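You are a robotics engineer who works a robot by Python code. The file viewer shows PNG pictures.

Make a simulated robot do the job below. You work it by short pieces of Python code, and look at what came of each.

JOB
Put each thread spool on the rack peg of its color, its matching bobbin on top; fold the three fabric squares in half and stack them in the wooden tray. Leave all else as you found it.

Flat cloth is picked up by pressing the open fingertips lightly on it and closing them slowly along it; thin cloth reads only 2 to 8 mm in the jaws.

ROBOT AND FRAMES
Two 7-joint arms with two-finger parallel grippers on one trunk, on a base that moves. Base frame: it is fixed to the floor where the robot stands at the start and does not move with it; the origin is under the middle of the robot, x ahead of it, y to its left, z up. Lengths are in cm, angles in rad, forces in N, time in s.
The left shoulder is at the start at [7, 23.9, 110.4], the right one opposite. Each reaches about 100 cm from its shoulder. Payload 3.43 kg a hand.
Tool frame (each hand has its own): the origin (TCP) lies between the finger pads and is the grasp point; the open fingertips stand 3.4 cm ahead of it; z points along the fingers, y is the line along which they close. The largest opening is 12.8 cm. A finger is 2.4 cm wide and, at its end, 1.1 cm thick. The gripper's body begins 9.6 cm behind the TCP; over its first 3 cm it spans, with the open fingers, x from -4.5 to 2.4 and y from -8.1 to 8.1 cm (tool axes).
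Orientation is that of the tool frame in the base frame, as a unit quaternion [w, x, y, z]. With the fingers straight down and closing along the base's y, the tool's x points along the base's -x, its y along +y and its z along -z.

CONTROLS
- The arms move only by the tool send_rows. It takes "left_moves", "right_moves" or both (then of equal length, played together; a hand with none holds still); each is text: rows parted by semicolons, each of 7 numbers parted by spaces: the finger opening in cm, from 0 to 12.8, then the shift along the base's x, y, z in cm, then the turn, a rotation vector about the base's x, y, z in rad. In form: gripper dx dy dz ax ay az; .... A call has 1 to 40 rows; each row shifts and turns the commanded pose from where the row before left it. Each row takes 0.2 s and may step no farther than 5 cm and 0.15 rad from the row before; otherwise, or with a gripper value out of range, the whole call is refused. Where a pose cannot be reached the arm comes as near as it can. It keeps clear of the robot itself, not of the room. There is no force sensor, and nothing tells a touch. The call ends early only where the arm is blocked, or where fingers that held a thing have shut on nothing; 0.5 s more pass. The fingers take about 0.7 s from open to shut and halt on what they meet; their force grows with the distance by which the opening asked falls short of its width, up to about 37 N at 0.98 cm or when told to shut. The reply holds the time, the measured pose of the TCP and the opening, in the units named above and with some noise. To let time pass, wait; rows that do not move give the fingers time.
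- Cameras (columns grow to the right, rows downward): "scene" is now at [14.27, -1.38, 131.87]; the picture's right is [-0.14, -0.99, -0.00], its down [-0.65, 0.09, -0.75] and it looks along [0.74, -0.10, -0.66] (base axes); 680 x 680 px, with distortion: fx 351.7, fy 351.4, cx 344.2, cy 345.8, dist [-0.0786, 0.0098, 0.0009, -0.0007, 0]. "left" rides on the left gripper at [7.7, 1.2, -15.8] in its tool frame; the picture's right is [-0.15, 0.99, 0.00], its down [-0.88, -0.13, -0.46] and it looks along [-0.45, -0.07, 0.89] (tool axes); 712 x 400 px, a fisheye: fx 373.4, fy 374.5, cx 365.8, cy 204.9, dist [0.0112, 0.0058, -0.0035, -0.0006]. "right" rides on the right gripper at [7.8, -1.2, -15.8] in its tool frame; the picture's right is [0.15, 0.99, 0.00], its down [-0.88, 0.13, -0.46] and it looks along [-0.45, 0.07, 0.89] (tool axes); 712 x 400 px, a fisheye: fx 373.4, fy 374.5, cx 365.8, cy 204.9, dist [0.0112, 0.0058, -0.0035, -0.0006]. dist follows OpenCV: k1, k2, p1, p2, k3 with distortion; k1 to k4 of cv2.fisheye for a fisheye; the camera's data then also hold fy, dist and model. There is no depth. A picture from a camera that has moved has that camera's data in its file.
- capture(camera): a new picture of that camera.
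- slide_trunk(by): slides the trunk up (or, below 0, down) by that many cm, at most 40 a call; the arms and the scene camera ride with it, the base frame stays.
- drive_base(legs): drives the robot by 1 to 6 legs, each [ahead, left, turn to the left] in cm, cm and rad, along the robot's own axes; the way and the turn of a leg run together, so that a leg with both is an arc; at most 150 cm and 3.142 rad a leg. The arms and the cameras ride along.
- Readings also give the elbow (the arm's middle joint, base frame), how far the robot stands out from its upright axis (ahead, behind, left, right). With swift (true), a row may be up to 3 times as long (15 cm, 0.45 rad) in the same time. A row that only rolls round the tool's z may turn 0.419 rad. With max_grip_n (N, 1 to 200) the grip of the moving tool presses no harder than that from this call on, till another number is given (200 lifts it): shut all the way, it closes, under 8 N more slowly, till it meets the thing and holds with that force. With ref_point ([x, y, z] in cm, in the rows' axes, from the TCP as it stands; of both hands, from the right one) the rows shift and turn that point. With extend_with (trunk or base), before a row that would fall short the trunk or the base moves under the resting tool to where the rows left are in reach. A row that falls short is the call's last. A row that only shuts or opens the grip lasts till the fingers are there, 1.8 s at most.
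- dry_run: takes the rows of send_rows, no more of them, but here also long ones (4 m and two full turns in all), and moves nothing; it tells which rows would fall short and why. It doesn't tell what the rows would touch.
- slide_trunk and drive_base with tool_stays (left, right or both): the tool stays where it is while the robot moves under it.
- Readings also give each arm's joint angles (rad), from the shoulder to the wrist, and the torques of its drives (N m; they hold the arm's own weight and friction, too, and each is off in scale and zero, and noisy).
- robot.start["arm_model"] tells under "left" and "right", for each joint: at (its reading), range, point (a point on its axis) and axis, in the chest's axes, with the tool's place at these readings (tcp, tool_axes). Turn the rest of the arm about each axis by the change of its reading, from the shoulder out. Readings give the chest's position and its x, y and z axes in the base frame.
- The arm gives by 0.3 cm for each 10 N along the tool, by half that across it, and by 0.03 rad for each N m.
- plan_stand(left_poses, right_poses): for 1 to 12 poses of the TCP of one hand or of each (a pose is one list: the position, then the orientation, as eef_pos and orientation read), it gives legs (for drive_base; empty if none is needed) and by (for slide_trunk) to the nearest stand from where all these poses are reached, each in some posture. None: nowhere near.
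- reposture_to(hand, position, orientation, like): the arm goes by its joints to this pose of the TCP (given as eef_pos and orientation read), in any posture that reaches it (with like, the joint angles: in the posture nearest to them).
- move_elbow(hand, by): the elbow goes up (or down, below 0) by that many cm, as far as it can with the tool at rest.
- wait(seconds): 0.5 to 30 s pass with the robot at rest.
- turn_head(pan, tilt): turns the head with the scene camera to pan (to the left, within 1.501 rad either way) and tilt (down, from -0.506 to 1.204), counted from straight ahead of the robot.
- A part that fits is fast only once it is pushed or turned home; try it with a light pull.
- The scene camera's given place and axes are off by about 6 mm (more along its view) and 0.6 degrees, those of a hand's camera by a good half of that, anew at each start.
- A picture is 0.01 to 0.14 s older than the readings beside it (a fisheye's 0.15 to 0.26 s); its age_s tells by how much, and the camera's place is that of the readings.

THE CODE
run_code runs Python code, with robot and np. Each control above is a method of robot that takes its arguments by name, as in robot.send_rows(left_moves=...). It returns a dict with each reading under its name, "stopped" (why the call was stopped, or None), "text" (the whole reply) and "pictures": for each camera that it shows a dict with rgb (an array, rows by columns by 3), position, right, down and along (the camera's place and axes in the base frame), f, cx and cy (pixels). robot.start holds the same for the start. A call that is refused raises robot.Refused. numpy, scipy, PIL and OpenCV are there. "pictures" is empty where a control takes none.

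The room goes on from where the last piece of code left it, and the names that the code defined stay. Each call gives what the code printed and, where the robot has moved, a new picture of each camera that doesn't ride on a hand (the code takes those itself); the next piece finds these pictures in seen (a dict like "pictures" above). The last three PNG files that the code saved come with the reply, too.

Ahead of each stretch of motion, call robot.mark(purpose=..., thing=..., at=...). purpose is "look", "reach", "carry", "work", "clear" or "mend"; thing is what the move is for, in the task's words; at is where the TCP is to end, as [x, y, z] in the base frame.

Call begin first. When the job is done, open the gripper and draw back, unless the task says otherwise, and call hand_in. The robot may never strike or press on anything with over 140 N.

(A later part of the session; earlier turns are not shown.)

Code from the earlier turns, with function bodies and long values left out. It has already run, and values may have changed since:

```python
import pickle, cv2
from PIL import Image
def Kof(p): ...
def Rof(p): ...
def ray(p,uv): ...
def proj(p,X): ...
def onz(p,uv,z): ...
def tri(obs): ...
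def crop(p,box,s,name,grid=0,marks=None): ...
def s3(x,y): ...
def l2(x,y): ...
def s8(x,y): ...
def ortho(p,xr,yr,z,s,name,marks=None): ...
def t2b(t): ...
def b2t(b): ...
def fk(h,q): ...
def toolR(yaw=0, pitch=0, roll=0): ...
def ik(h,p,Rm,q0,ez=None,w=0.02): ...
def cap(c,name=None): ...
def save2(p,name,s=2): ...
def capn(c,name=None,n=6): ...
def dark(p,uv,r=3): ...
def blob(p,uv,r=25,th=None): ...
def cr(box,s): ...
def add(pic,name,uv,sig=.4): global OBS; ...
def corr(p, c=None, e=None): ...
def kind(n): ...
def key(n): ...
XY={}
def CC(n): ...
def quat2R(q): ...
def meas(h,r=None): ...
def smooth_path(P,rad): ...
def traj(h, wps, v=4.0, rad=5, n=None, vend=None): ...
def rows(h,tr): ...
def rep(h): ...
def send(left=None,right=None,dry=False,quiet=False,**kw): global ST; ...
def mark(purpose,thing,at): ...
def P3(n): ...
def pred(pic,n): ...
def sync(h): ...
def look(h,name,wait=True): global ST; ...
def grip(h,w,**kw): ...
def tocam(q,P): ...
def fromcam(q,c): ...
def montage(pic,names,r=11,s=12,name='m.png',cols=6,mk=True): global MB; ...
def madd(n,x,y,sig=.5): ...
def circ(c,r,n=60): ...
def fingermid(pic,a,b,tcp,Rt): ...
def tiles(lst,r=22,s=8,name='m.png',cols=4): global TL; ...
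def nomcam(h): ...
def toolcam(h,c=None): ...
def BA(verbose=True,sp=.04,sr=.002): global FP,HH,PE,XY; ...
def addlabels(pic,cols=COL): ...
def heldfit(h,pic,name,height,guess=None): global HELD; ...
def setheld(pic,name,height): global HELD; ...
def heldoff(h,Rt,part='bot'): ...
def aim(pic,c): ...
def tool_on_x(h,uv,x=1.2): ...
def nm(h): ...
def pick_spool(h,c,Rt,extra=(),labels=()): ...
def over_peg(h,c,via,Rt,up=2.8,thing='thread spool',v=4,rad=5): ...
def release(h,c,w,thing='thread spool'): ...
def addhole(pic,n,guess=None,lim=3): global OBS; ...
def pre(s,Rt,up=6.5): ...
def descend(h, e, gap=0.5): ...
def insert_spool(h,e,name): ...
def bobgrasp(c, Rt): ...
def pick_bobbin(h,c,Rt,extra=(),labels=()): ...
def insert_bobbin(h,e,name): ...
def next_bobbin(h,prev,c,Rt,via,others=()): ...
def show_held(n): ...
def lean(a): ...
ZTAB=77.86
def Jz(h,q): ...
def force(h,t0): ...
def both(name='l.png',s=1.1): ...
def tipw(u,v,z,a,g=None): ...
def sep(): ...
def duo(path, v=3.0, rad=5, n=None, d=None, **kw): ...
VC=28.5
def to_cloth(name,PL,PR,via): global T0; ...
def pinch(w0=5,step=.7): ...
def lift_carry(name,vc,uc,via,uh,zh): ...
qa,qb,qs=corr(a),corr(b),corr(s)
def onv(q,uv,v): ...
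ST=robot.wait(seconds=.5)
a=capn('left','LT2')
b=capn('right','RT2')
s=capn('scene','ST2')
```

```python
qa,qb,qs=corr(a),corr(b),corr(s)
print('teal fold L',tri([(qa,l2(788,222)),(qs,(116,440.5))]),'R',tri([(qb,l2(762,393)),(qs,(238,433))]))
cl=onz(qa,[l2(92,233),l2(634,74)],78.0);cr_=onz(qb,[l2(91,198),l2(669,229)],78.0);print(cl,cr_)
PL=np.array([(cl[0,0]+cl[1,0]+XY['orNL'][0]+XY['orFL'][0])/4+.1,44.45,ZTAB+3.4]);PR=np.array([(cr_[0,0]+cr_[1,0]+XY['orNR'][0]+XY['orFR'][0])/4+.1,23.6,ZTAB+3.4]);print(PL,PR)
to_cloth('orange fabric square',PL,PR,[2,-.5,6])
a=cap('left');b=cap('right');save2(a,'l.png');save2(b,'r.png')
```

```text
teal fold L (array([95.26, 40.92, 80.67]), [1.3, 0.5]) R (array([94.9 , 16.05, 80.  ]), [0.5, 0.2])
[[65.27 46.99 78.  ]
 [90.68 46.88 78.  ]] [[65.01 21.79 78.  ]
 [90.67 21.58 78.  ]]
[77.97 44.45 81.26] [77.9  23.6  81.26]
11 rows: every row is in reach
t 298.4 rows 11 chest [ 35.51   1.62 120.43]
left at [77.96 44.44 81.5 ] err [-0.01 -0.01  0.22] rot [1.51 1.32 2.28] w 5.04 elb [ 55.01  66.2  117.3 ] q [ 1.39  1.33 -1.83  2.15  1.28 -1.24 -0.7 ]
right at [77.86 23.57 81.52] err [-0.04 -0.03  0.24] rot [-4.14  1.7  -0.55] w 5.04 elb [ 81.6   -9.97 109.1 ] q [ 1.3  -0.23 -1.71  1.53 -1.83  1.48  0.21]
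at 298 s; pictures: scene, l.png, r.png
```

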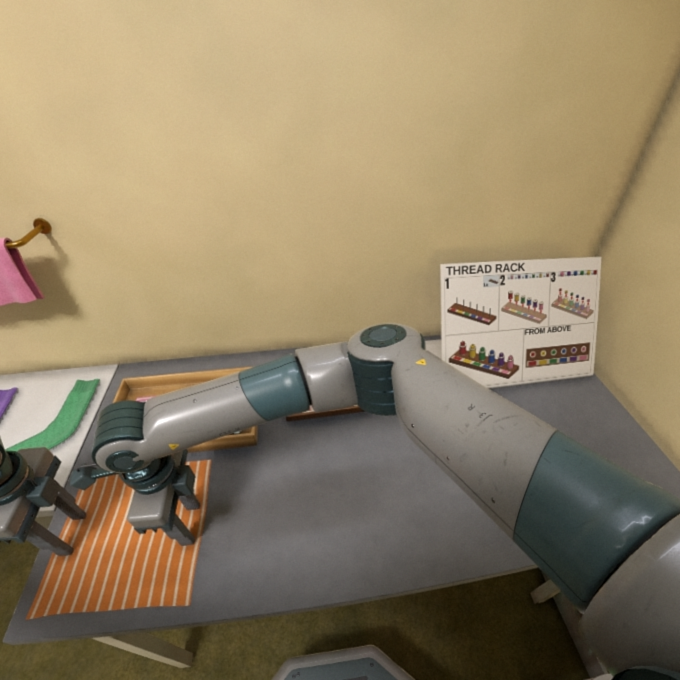

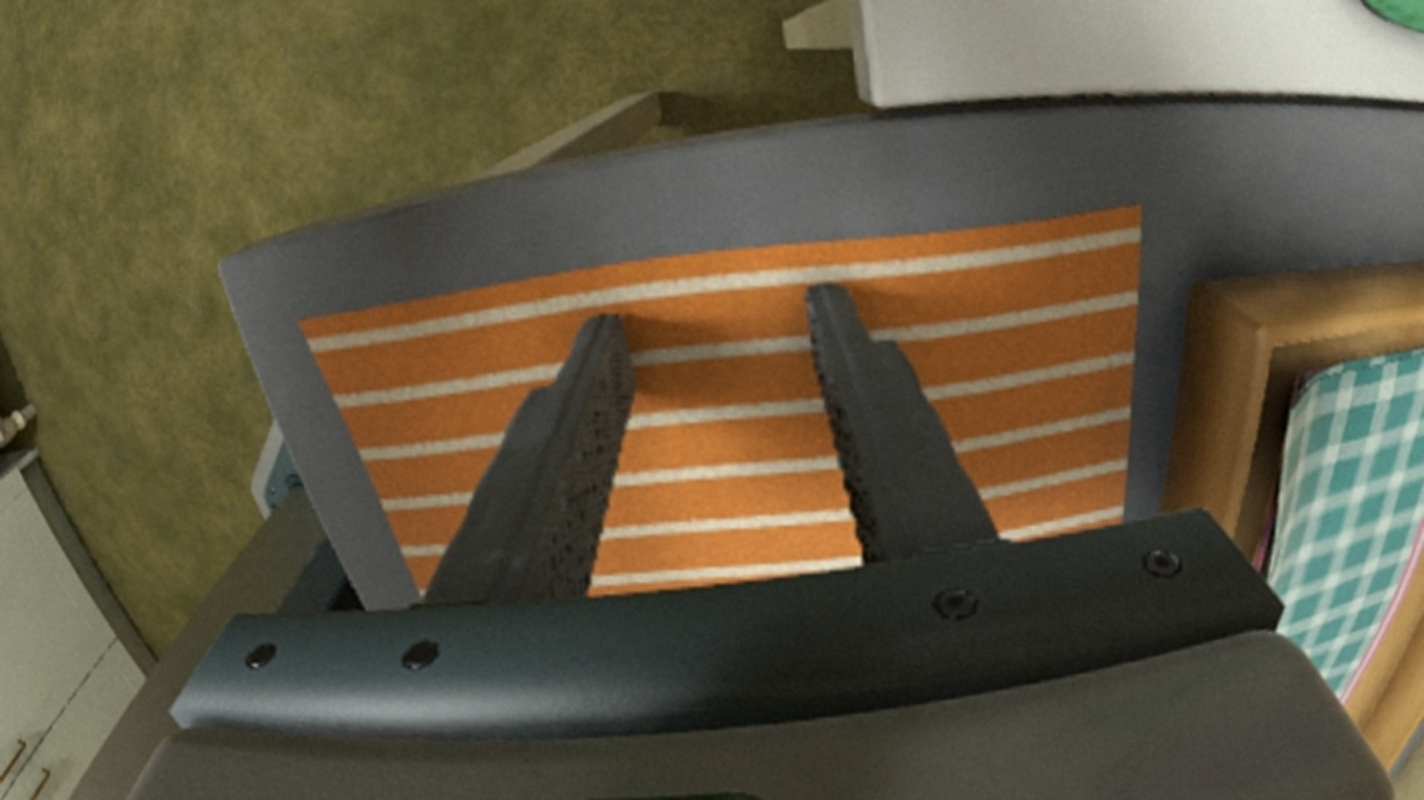

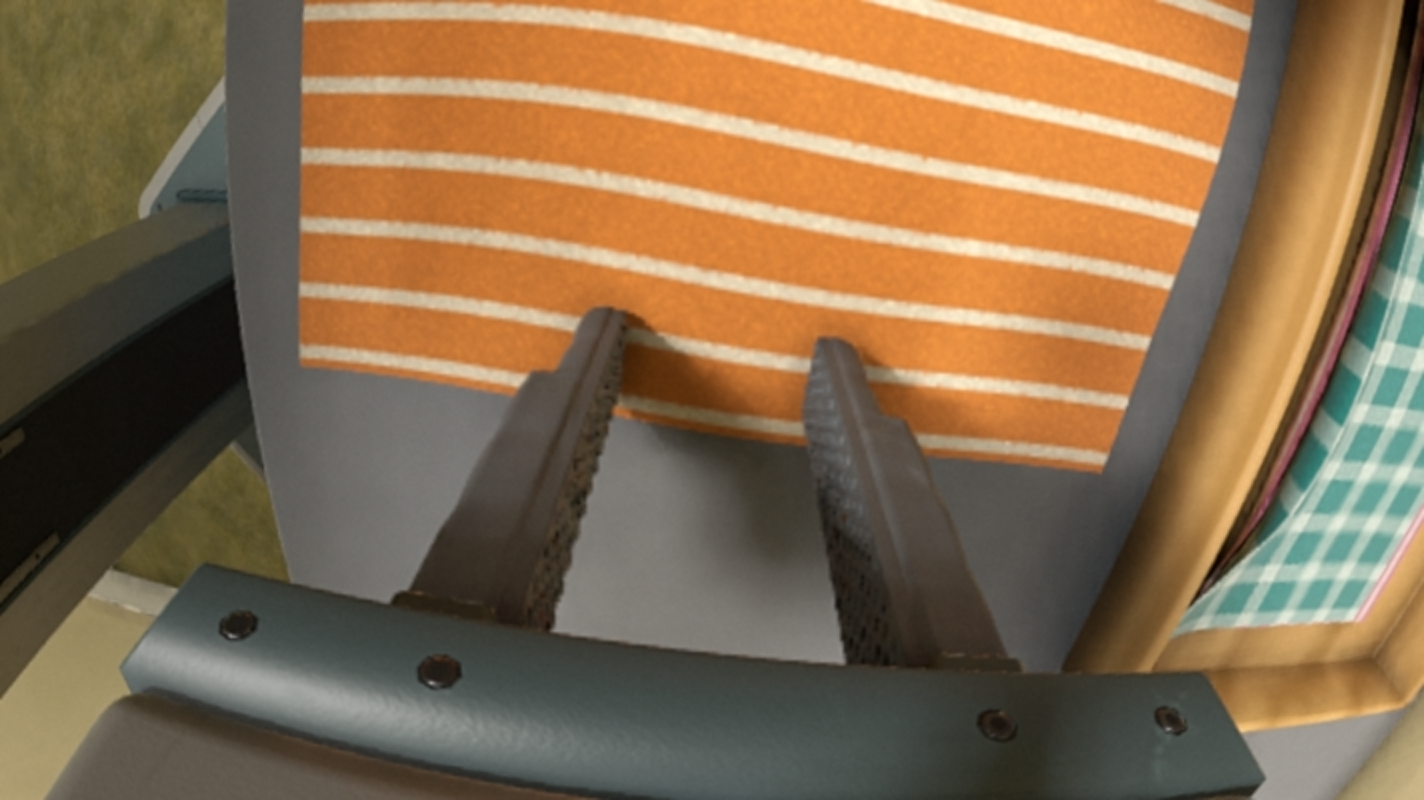

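```python
mark('work','orange fabric square',PL)
pinch()
a=cap('left');b=cap('right');a['cam']='left';b['cam']='right'
Image.fromarray(np.hstack([a['rgb'],b['rgb']])).save('m.png')
if min(ST['left_width'],ST['right_width'])>.12:
    mark('work','orange fabric square',PL+[0,0,16])
    vc=(PL[1]+PR[1])/2;uc=(PL[0]+PR[0])/2
    if lift_carry('orange fabric square',vc,uc,-.5,108.0,92.0):
        a=cap('left');b=cap('right');Image.fromarray(np.vstack([cv2.resize(x['rgb'][:320],None,fx=2,fy=2,interpolation=cv2.INTER_CUBIC) for x in(a,b)])).save('l.png')
        s=cap('scene');crop(s,(70,290,320,480),6,'s.png')
```

```text
t 307.5 rows 7 chest [ 35.55   1.64 120.41]
left at [78.  44.4 81.5] err [ 0.03 -0.05  0.24] rot [0.   0.   2.28] w 0.2 elb [ 55.01  66.2  117.3 ] q [ 1.39  1.33 -1.83  2.15  1.28 -1.24 -0.7 ]
right at [77.89 23.64 81.52] err [-0.01  0.04  0.26] rot [-4.14  1.7  -0.55] w 0.2 elb [ 81.61  -9.87 109.2 ] q [ 1.3  -0.23 -1.71  1.53 -1.83  1.49  0.21]
t 310.7 rows 13 chest [ 35.61   1.66 120.5 ]
left at [78.61 43.99 98.03] err [0.01 0.04 0.03] rot [-2.5   3.29  0.91] w 0.2 elb [ 52.78  66.9  121.4 ] q [ 1.68  1.4  -1.65  2.25  1.57 -1.56 -0.72]
right at [78.66 23.13 98.03] err [0.06 0.03 0.03] rot [-8.11  3.7  -0.71] w 0.2 elb [ 83.28 -10.2  119.3 ] q [ 1.53 -0.22 -1.5   1.63 -1.64  1.67  0.27]
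0.2 0.2
t 314.0 rows 12 chest [ 35.76   1.59 120.53]
left at [107.3   38.9   95.33] err [-0.02 -0.02 -0.  ] rot [-0.43  2.67 -1.34] w 0.2 elb [ 72.82  55.4  121.  ] q [ 1.59  0.85 -1.65  1.47  1.47 -1.35 -0.94]
right at [107.4   18.07  95.36] err [ 0.07 -0.01  0.03] rot [-3.24  2.86 -1.62] w 0.2 elb [ 83.2  -10.09 119.4 ] q [ 1.54 -0.22 -1.57  0.85 -1.77  1.46 -0.49]
at 315 s; pictures: scene, m.png, l.png, s.png
```

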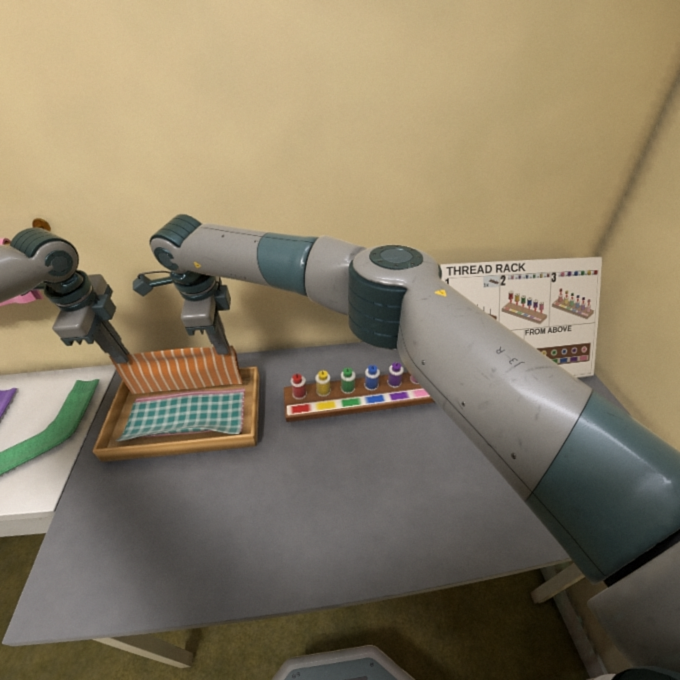

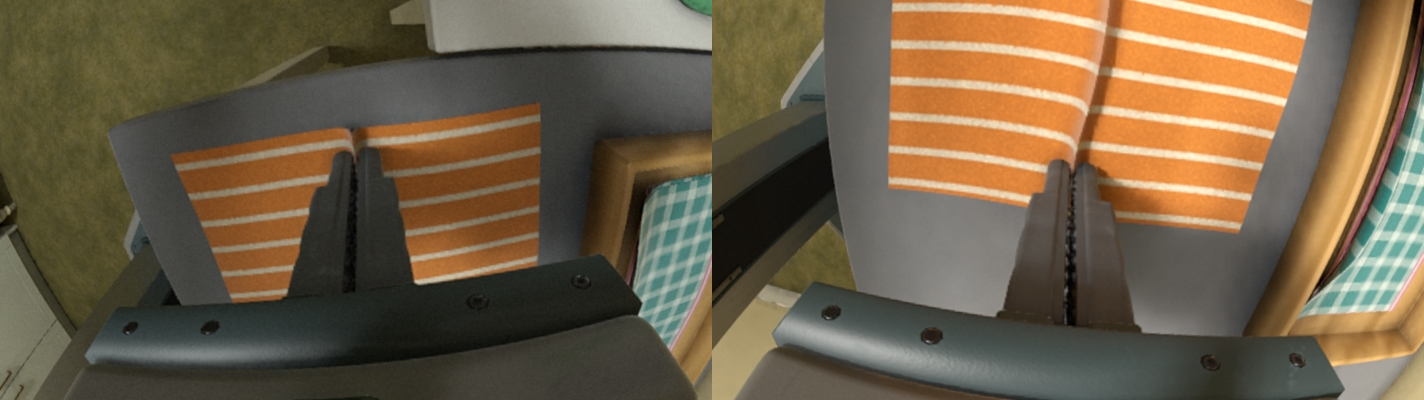

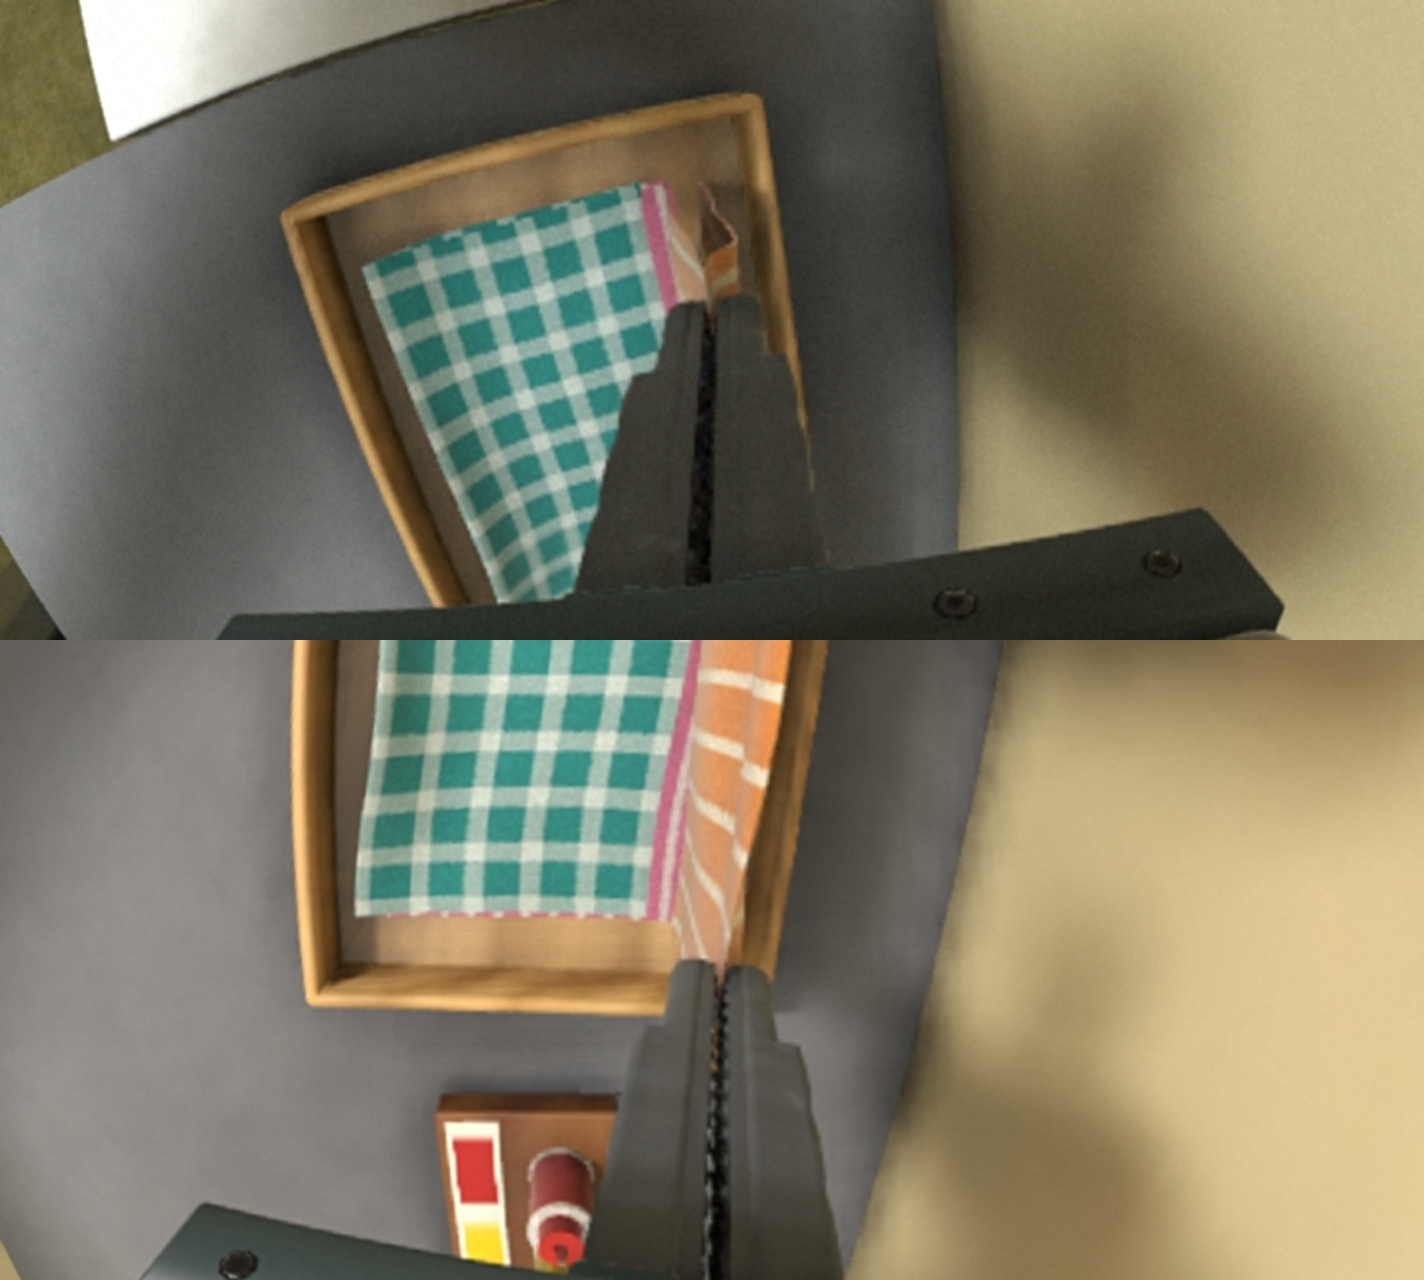

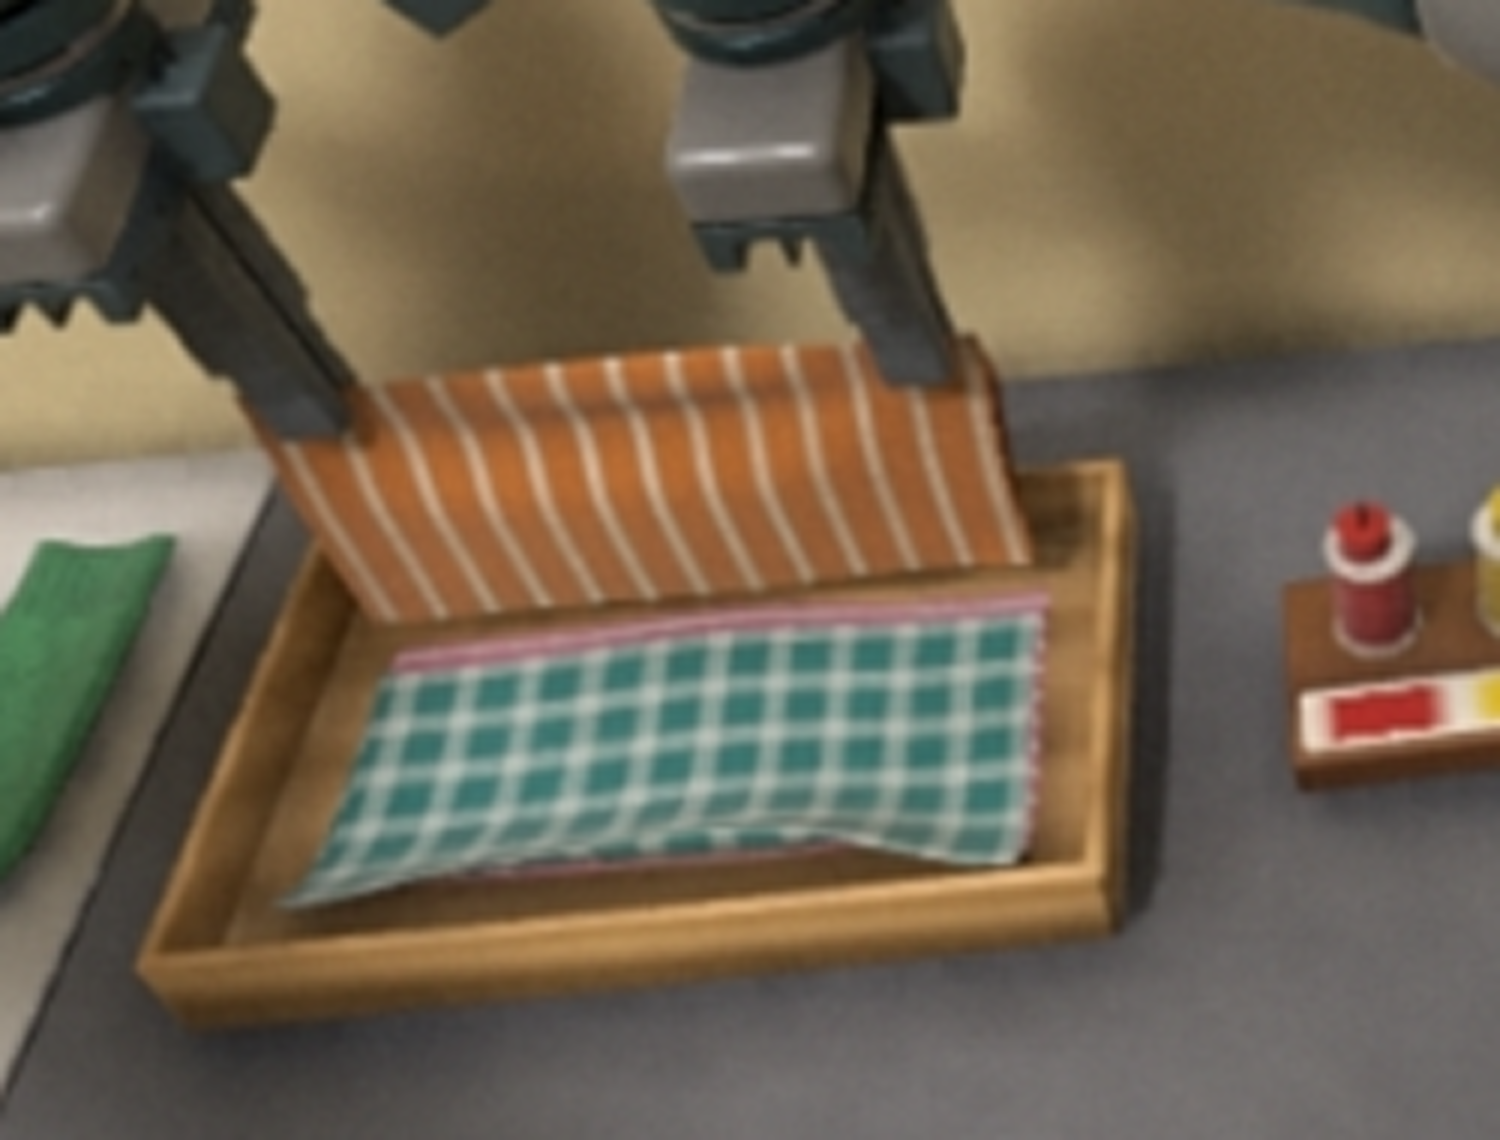

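```python
path=[(108.5,VC,90.6,.2),(106.3,VC,89.6,.22),(102.0,VC,85.8,.36),(99.5,VC,83.2,.58),(97.8,VC,81.55,.72)]
r=duo(path,v=1.2,rad=1,dry=True)
if 'every row' in r['text']:
    duo(path,v=1.2,rad=1)
    a=cap('left');b=cap('right');save2(a,'l.png');save2(b,'r.png')
```

```text
17 rows: every row is in reach
t 318.9 rows 17 chest [ 35.65   1.61 120.48]
left at [95.57 38.88 84.13] err [ 0.01 -0.04  0.02] rot [-5.33  4.64  0.55] w 0.2 elb [ 60.03  63.8  113.6 ] q [ 1.22  1.19 -1.7   2.12  0.47 -0.96 -0.22]
right at [95.62 18.05 84.13] err [ 0.06 -0.02  0.02] rot [-5.51  2.    0.49] w 0.2 elb [ 83.49 -13.86 113.  ] q [ 1.42 -0.13 -1.91  1.6  -2.44  1.48  0.36]
at 319 s; pictures: scene, l.png, r.png
```

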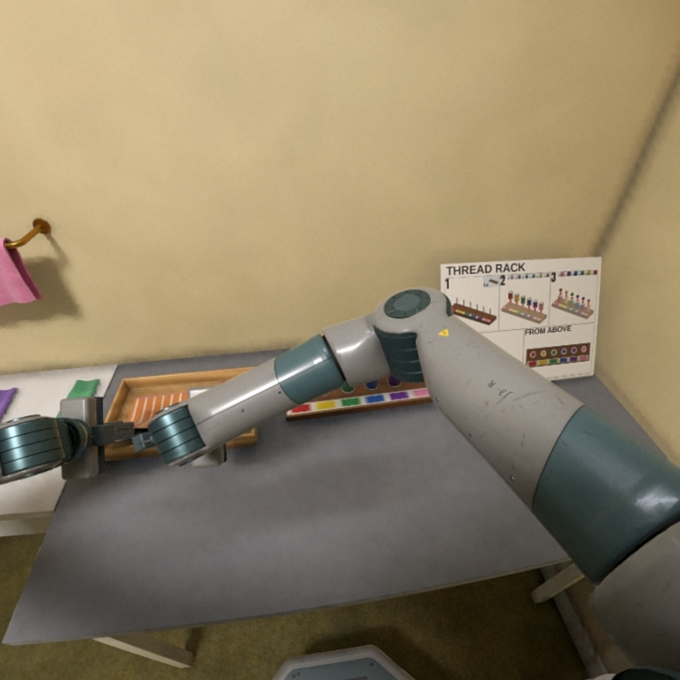

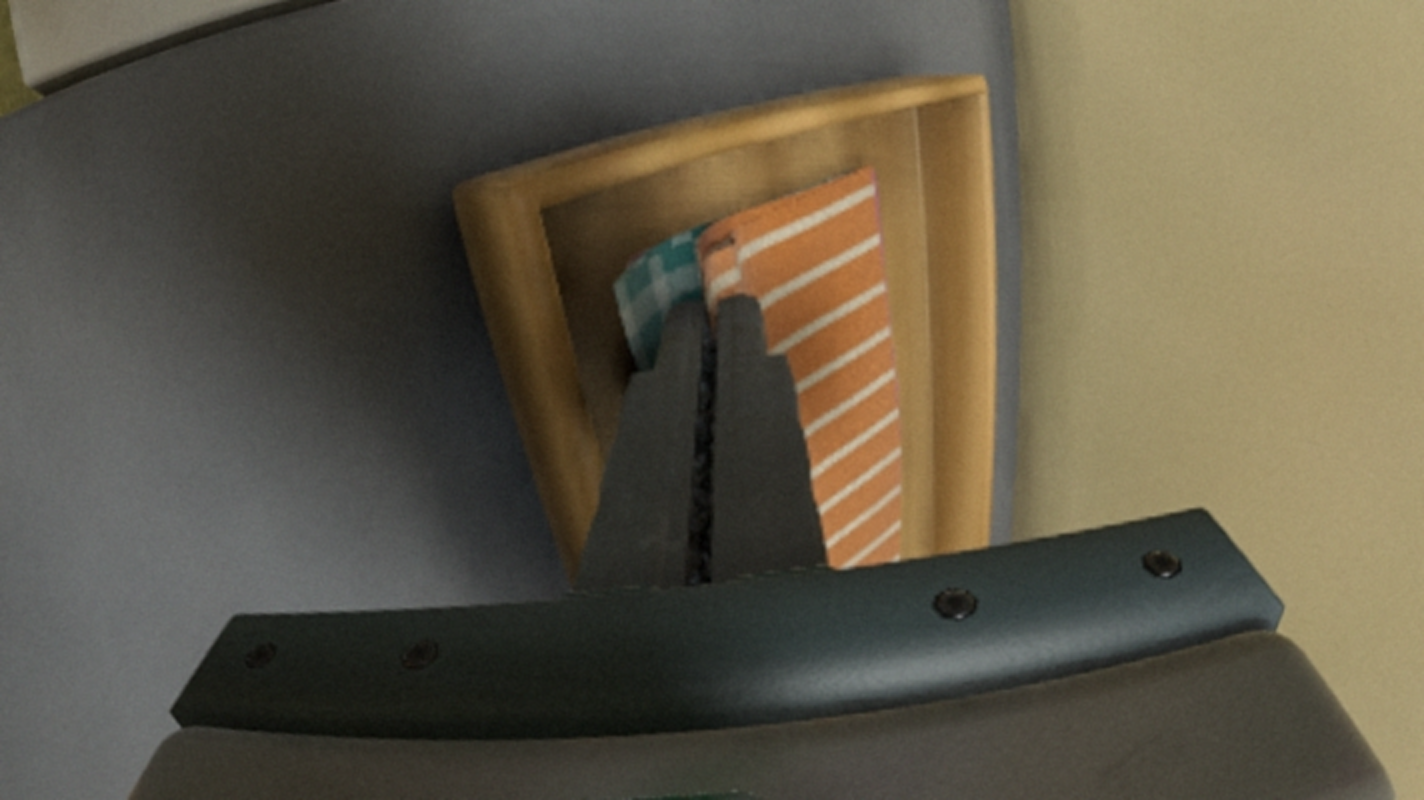

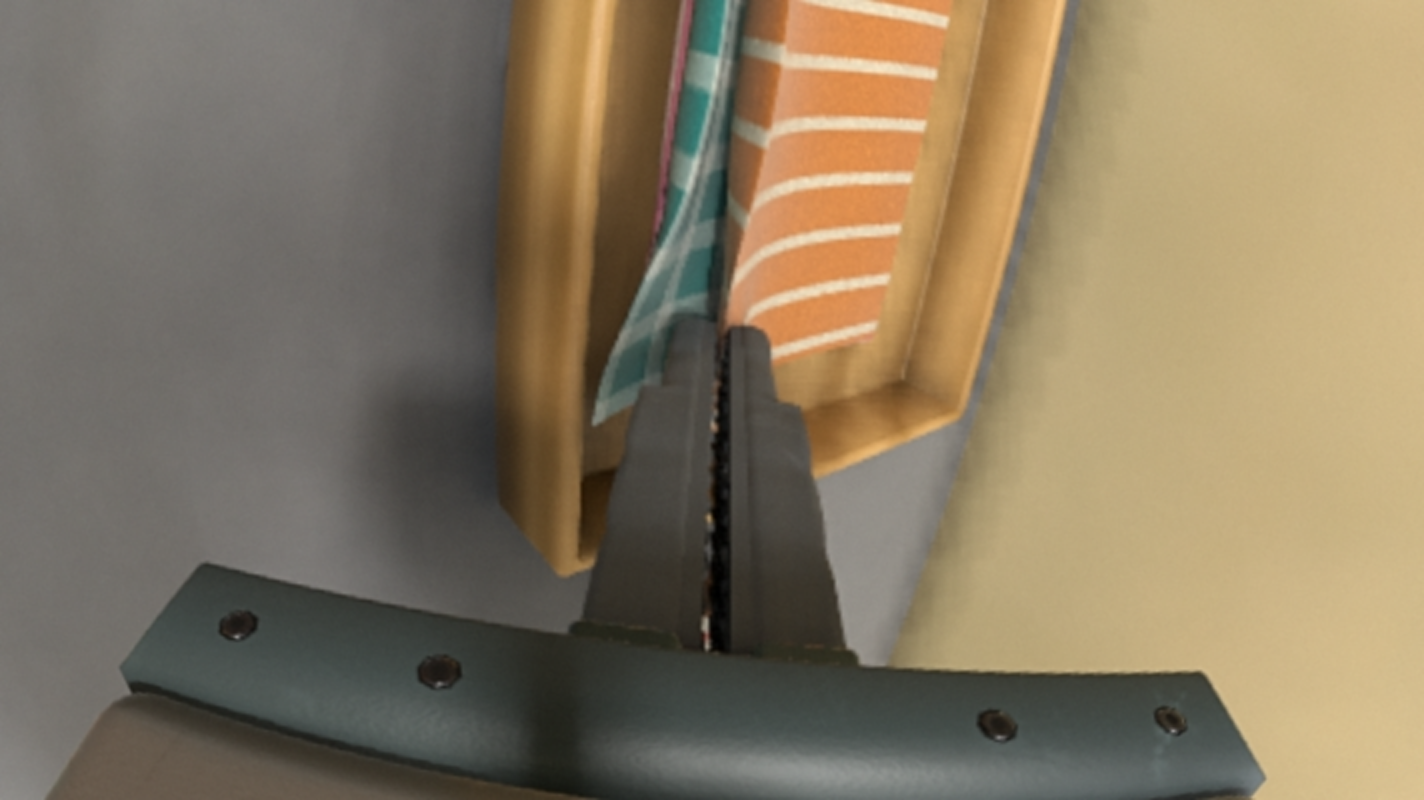

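```python
duo([(97.1,VC,81.4,.72)],n=3,quiet=True)
mark('clear','orange fabric square',tipw(92,VC+10.45,87.5,.5)[0])
duo([(97.0,VC,81.4,.72,1.7)],n=4,quiet=True)
duo([(94.8,VC,84.0,.72,1.7),(92,VC,87.5,.5,2.4)],v=1.6,rad=2)
ST=robot.wait(seconds=.5)
a=capn('left','LT3');b=capn('right','RT3');s=capn('scene','ST3')
save2(a,'l.png');save2(b,'r.png');crop(s,(95,370,265,460),8,'s.png',grid=10)
```

```text
t 324.2 rows 7 chest [ 35.64   1.62 120.48]
left at [90.4  38.92 90.49] err [ 0.03 -0.01  0.01] rot [-2.43  4.71  1.59] w 2.4 elb [ 58.47  64.92 117.9 ] q [ 1.43  1.25 -1.69  2.24  0.92 -1.16 -0.43]
right at [90.38 18.03 90.5 ] err [ 0.01 -0.05  0.02] rot [0.3  4.52 2.29] w 2.32 elb [ 84.31 -15.29 116.5 ] q [ 1.49 -0.1  -1.73  1.72 -2.16  1.57  0.3 ]
at 325 s; pictures: scene, l.png, r.png, s.png
```

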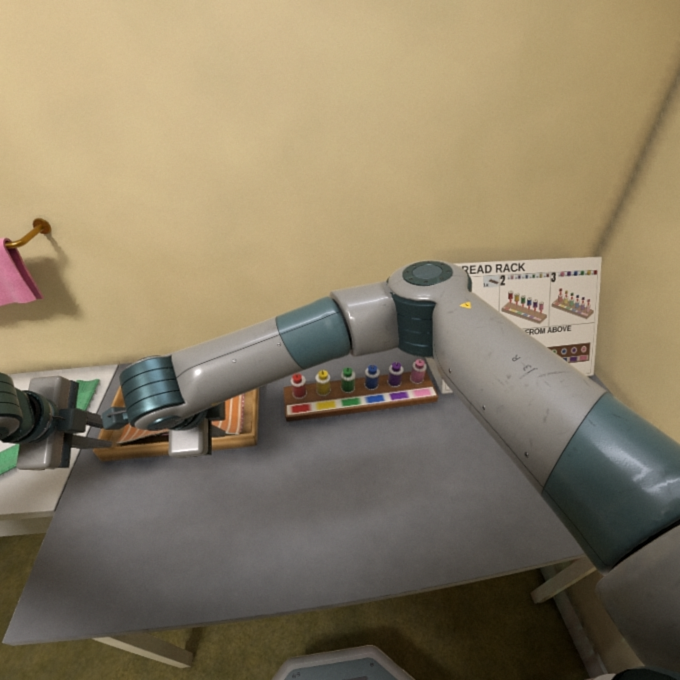

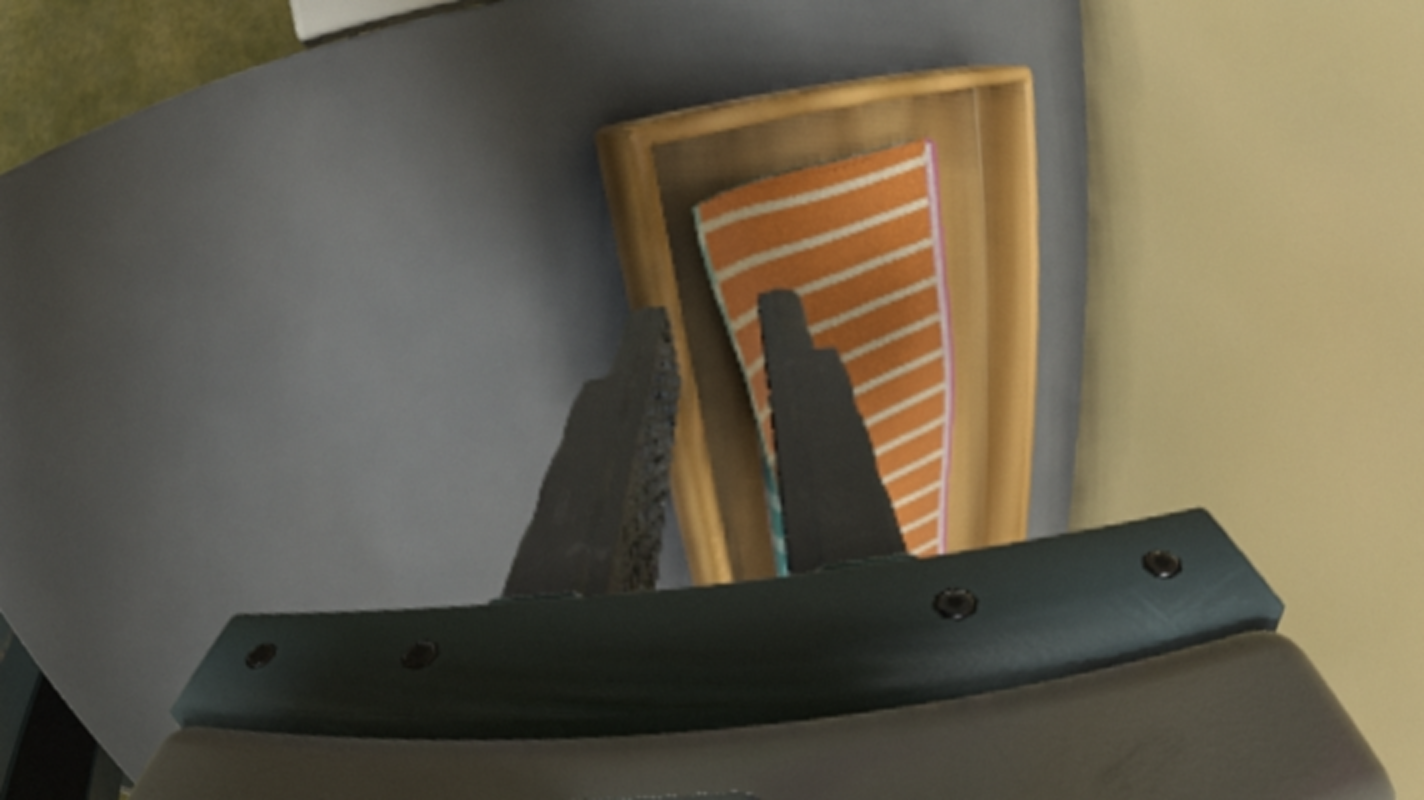

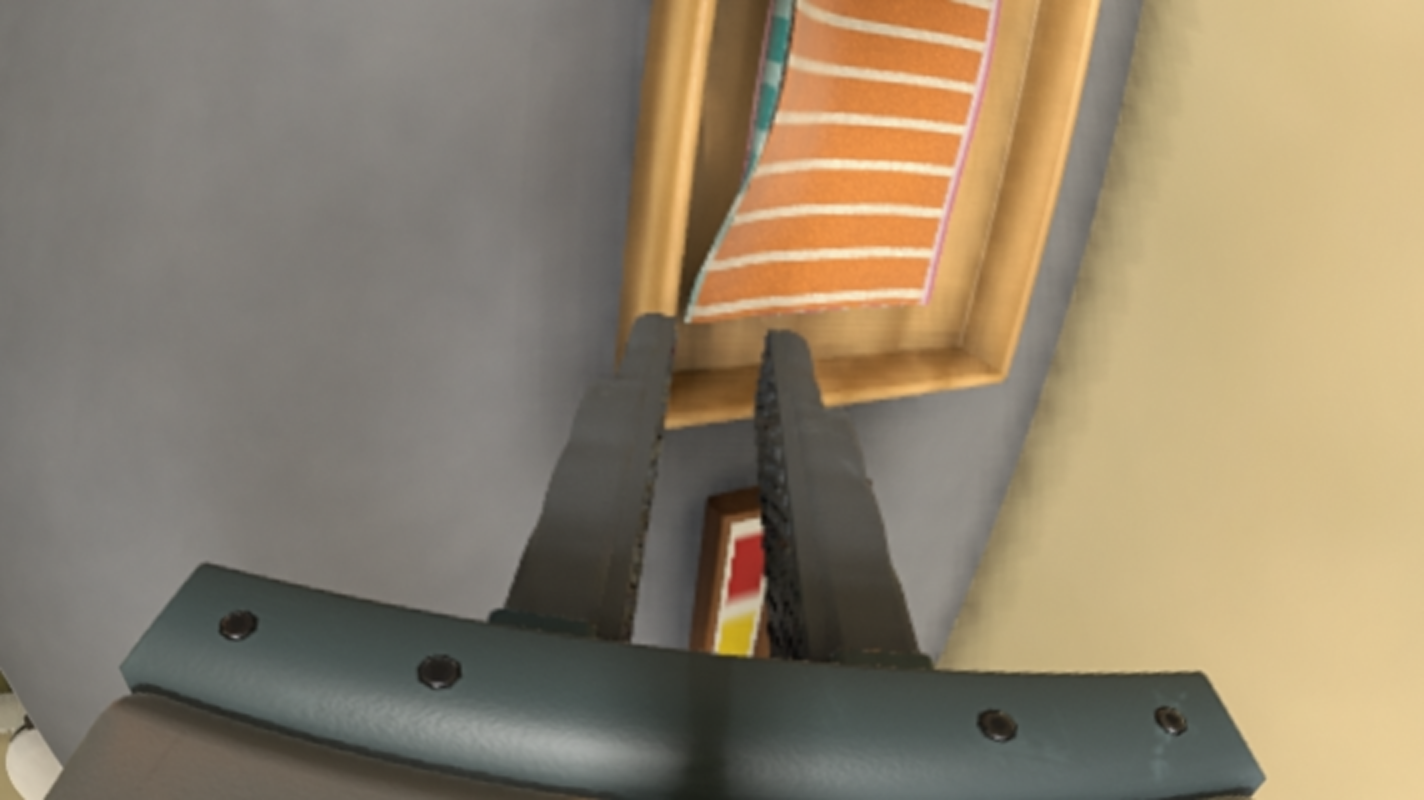

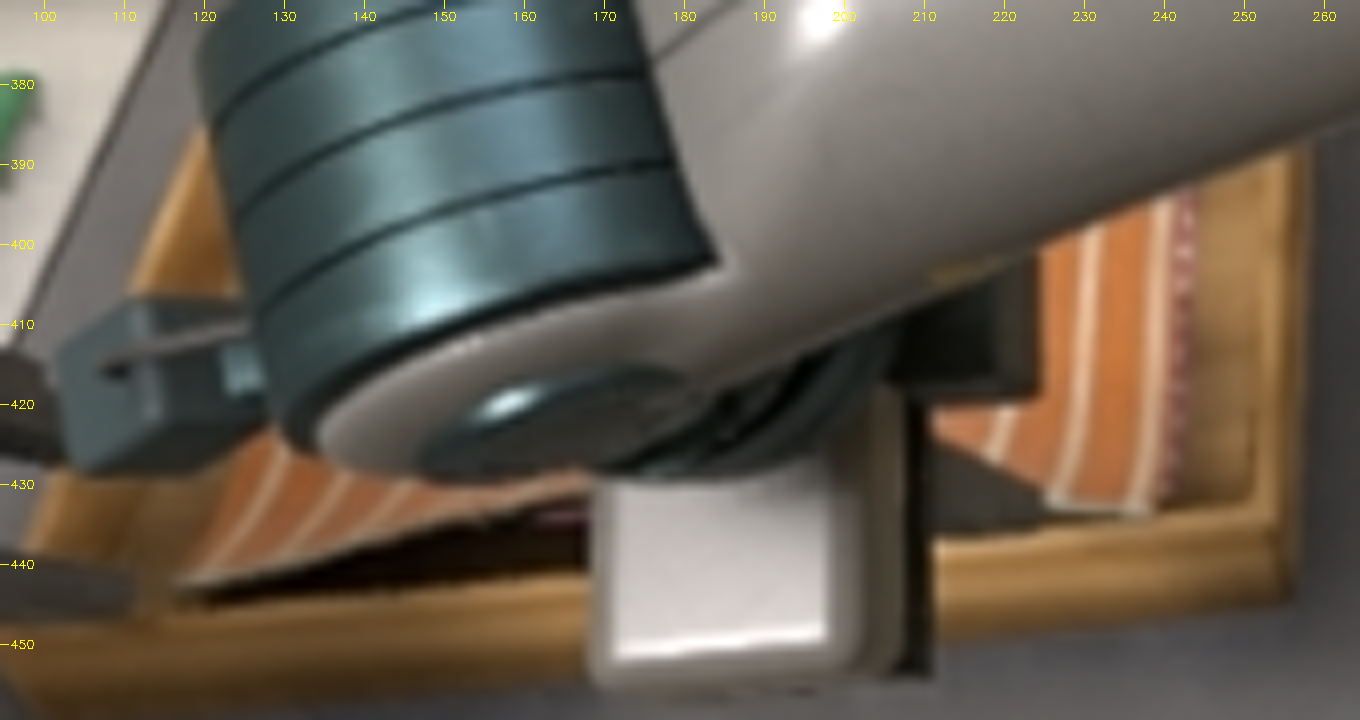

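```python
qa,qb,qs=corr(a),corr(b),corr(s)
far=onz(qb,[l2(922,294),l2(931,253),l2(941,212),l2(951,170),l2(962,128),l2(973,87),l2(984,45)],79.3);print(far)
for uv,fv in zip([(693,308),(708,266),(735,220),(752,175),(777,118),(792,62),(799,3)],far): print(onv(qb,l2(*uv),fv[1]))
far=onz(qa,[l2(927,160),l2(929,200),l2(931,240),l2(935,279),l2(940,317)],79.3);print(far)
for uv,fv in zip([(700,230),(718,278),(733,327),(747,373),(758,413)],far): print(onv(qa,l2(*uv),fv[1]))
print(tri([(qa,l2(697,208)),(qs,(116.5,442.5))]),tri([(qb,l2(686,321)),(qs,(238,434))]))
```

```text
[[107.51  16.69  79.3 ]
 [107.44  18.75  79.3 ]
 [107.47  20.76  79.3 ]
 [107.5   22.78  79.3 ]
 [107.62  24.78  79.3 ]
 [107.77  26.74  79.3 ]
 [107.93  28.75  79.3 ]]
[94.92 16.69 80.18]
[94.62 18.75 81.41]
[94.69 20.76 82.65]
[93.49 22.78 85.25]
[91.97 24.78 88.46]
[ 222.01   26.74 -112.41]
[99.92 28.75 76.19]
[[107.41  40.48  79.3 ]
 [107.37  38.58  79.3 ]
 [107.35  36.62  79.3 ]
 [107.49  34.62  79.3 ]
 [107.73  32.56  79.3 ]]
[94.37 40.48 81.89]
[94.79 38.58 81.84]
[95.03 36.62 81.94]
[95.34 34.62 81.91]
[95.77 32.56 81.51]
(array([95.13, 40.9 , 80.21]), [0.1, 0.1]) (array([94.84, 16.05, 79.81]), [0.7, 0.3])
at 325 s; pictures: none, as the robot has not moved
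```

```python
mark('clear','orange fabric square',(78,-22,100))
sync('right')
tr=traj('right',[((83,8,97),lean(.25),6),((78,-22,100),lean(.1),12.8)],v=4,rad=8)
r=send(right=tr,dry=True)
if 'every row' in r['text']: send(right=tr,max_grip_n=200)
ST=robot.wait(seconds=.5)
s=capn('scene','ST4');crop(s,(85,355,275,470),8,'s.png',grid=10)
```

```text
14 rows: every row is in reach
t 327.9 rows 14 chest [ 35.57   1.4  120.47]
right at [ 78.05 -22.01 100.  ] err [ 0.05 -0.01  0.  ] rot [-1.08  0.86  0.91] w 12.64 elb [ 69.99 -55.32 120.7 ] q [ 1.56  0.94 -1.45  2.45 -1.58  1.64 -0.07]
at 328 s; pictures: scene, s.png
```

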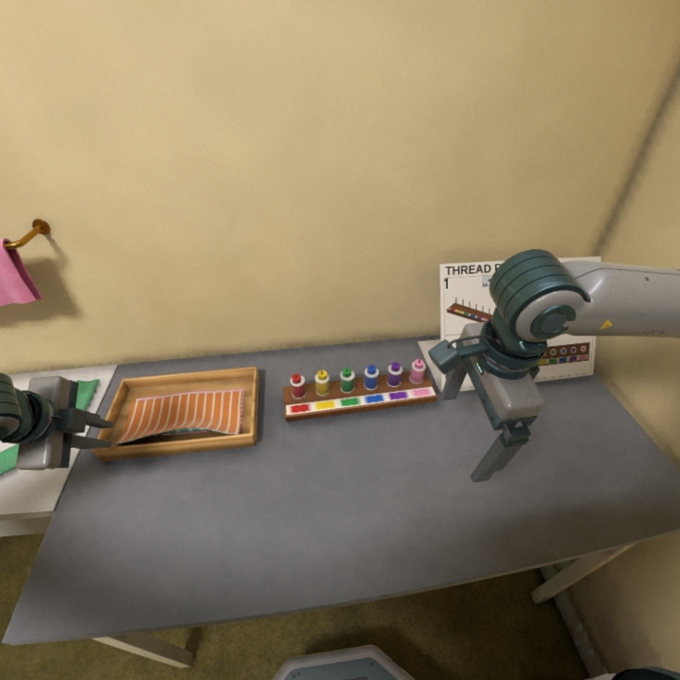

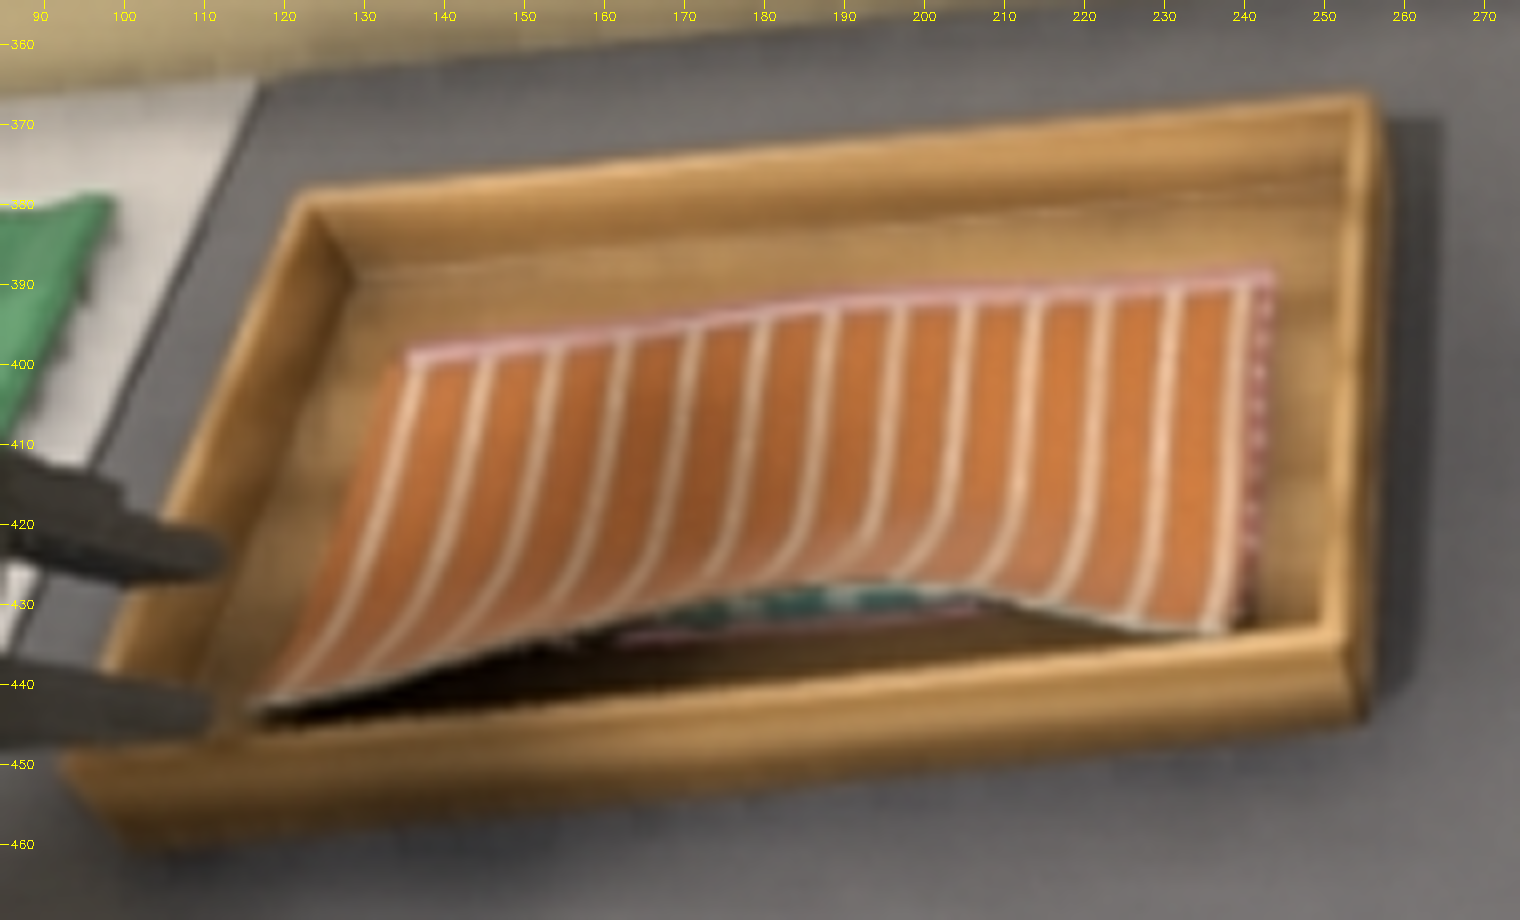

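```python
qs=corr(s);f=cr((85,355),8)
for uv,sv in zip([(693,308),(708,266),(735,220),(752,175),(777,118),(792,62),(799,3)],[(1213,625),(1127,619),(1054,598),(973,590),(886,580),(810,580),(750,586)]): print(tri([(qb,l2(*uv)),(qs,f(*sv))]))
print('tray corners',[tri([(qs,f(*x))]+[(qq,l2(*y))]) for x,qq,y in[((1372,93),qb,(1006,381)),((302,190),qa,(1031,66))]],XY['trFR'],XY['trFL'])
crop(s,(275,345,445,430),9,'s.png')
```

```text
(array([95.33, 16.4 , 79.49]), [0.4, 0.2])
(array([95.19, 18.41, 80.37]), [0.1, 0.0])
(array([95.82, 20.27, 80.72]), [0.2, 0.1])
(array([95.7 , 22.12, 81.56]), [0.4, 0.1])
(array([95.98, 24.24, 82.02]), [1.1, 0.4])
(array([96.18, 26.19, 82.05]), [1.2, 0.4])
(array([97. , 28.3, 80.8]), [0.5, 0.2])
tray corners [(array([112.73,  12.77,  81.67]), [0.4, 0.9]), (array([112.54,  44.57,  81.57]), [0.0, 0.1])] [112.65  12.84] [112.14  44.53]
at 328 s; pictures: s.png
```

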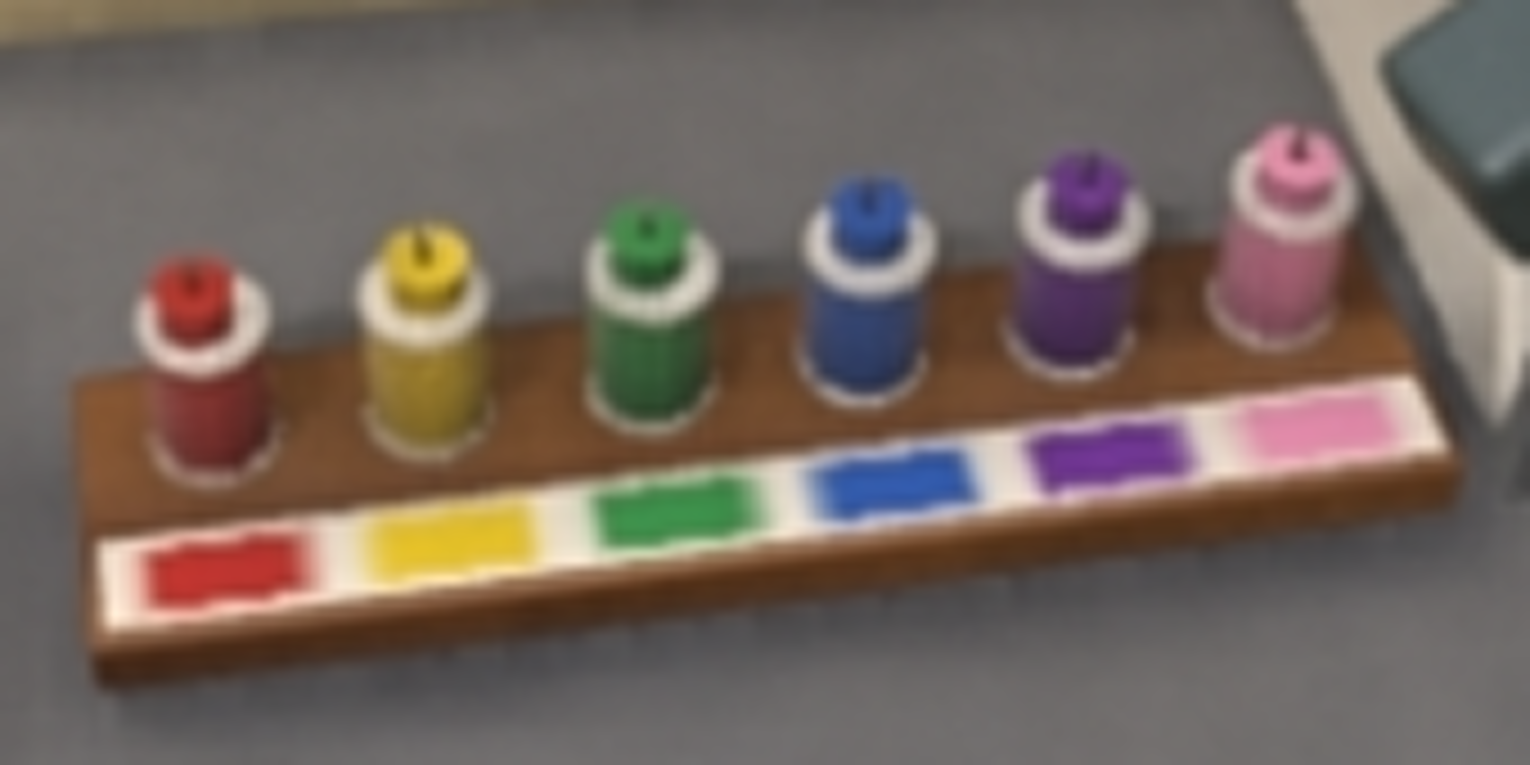

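```python
sync('left')
mark('work','stack of folded fabric squares',tipw(96.4,26.8,80.0,.08)[0])
send(left=traj('left',[tipw(98.0,27.5,86,.12,.3),tipw(98.0,26.8,82.8,.08,.3)],v=3,rad=3),quiet=True)
t0=np.array(ST['left_joint torques'])
send(left=traj('left',[tipw(96.7,26.8,80.9,.08,.3),tipw(96.4,26.8,80.0,.08,.3)],v=.7,rad=.6))
print(force('left',t0))
a=cap('left');save2(a,'l.png');s=cap('scene');crop(s,(85,355,275,470),8,'s.png',grid=10)
```

```text
t 333.8 rows 7 chest [ 35.62   1.32 120.44]
left at [96.18 26.8  83.5 ] err [ 0.05 -0.    0.11] rot [0.15 0.6  3.79] w 0.24 elb [ 74.35  53.28 114.9 ] q [ 1.41  0.79 -1.7   1.79  1.33 -1.32 -0.52]
[-0.11 -0.25  4.25]
at 334 s; pictures: scene, l.png, s.png
```

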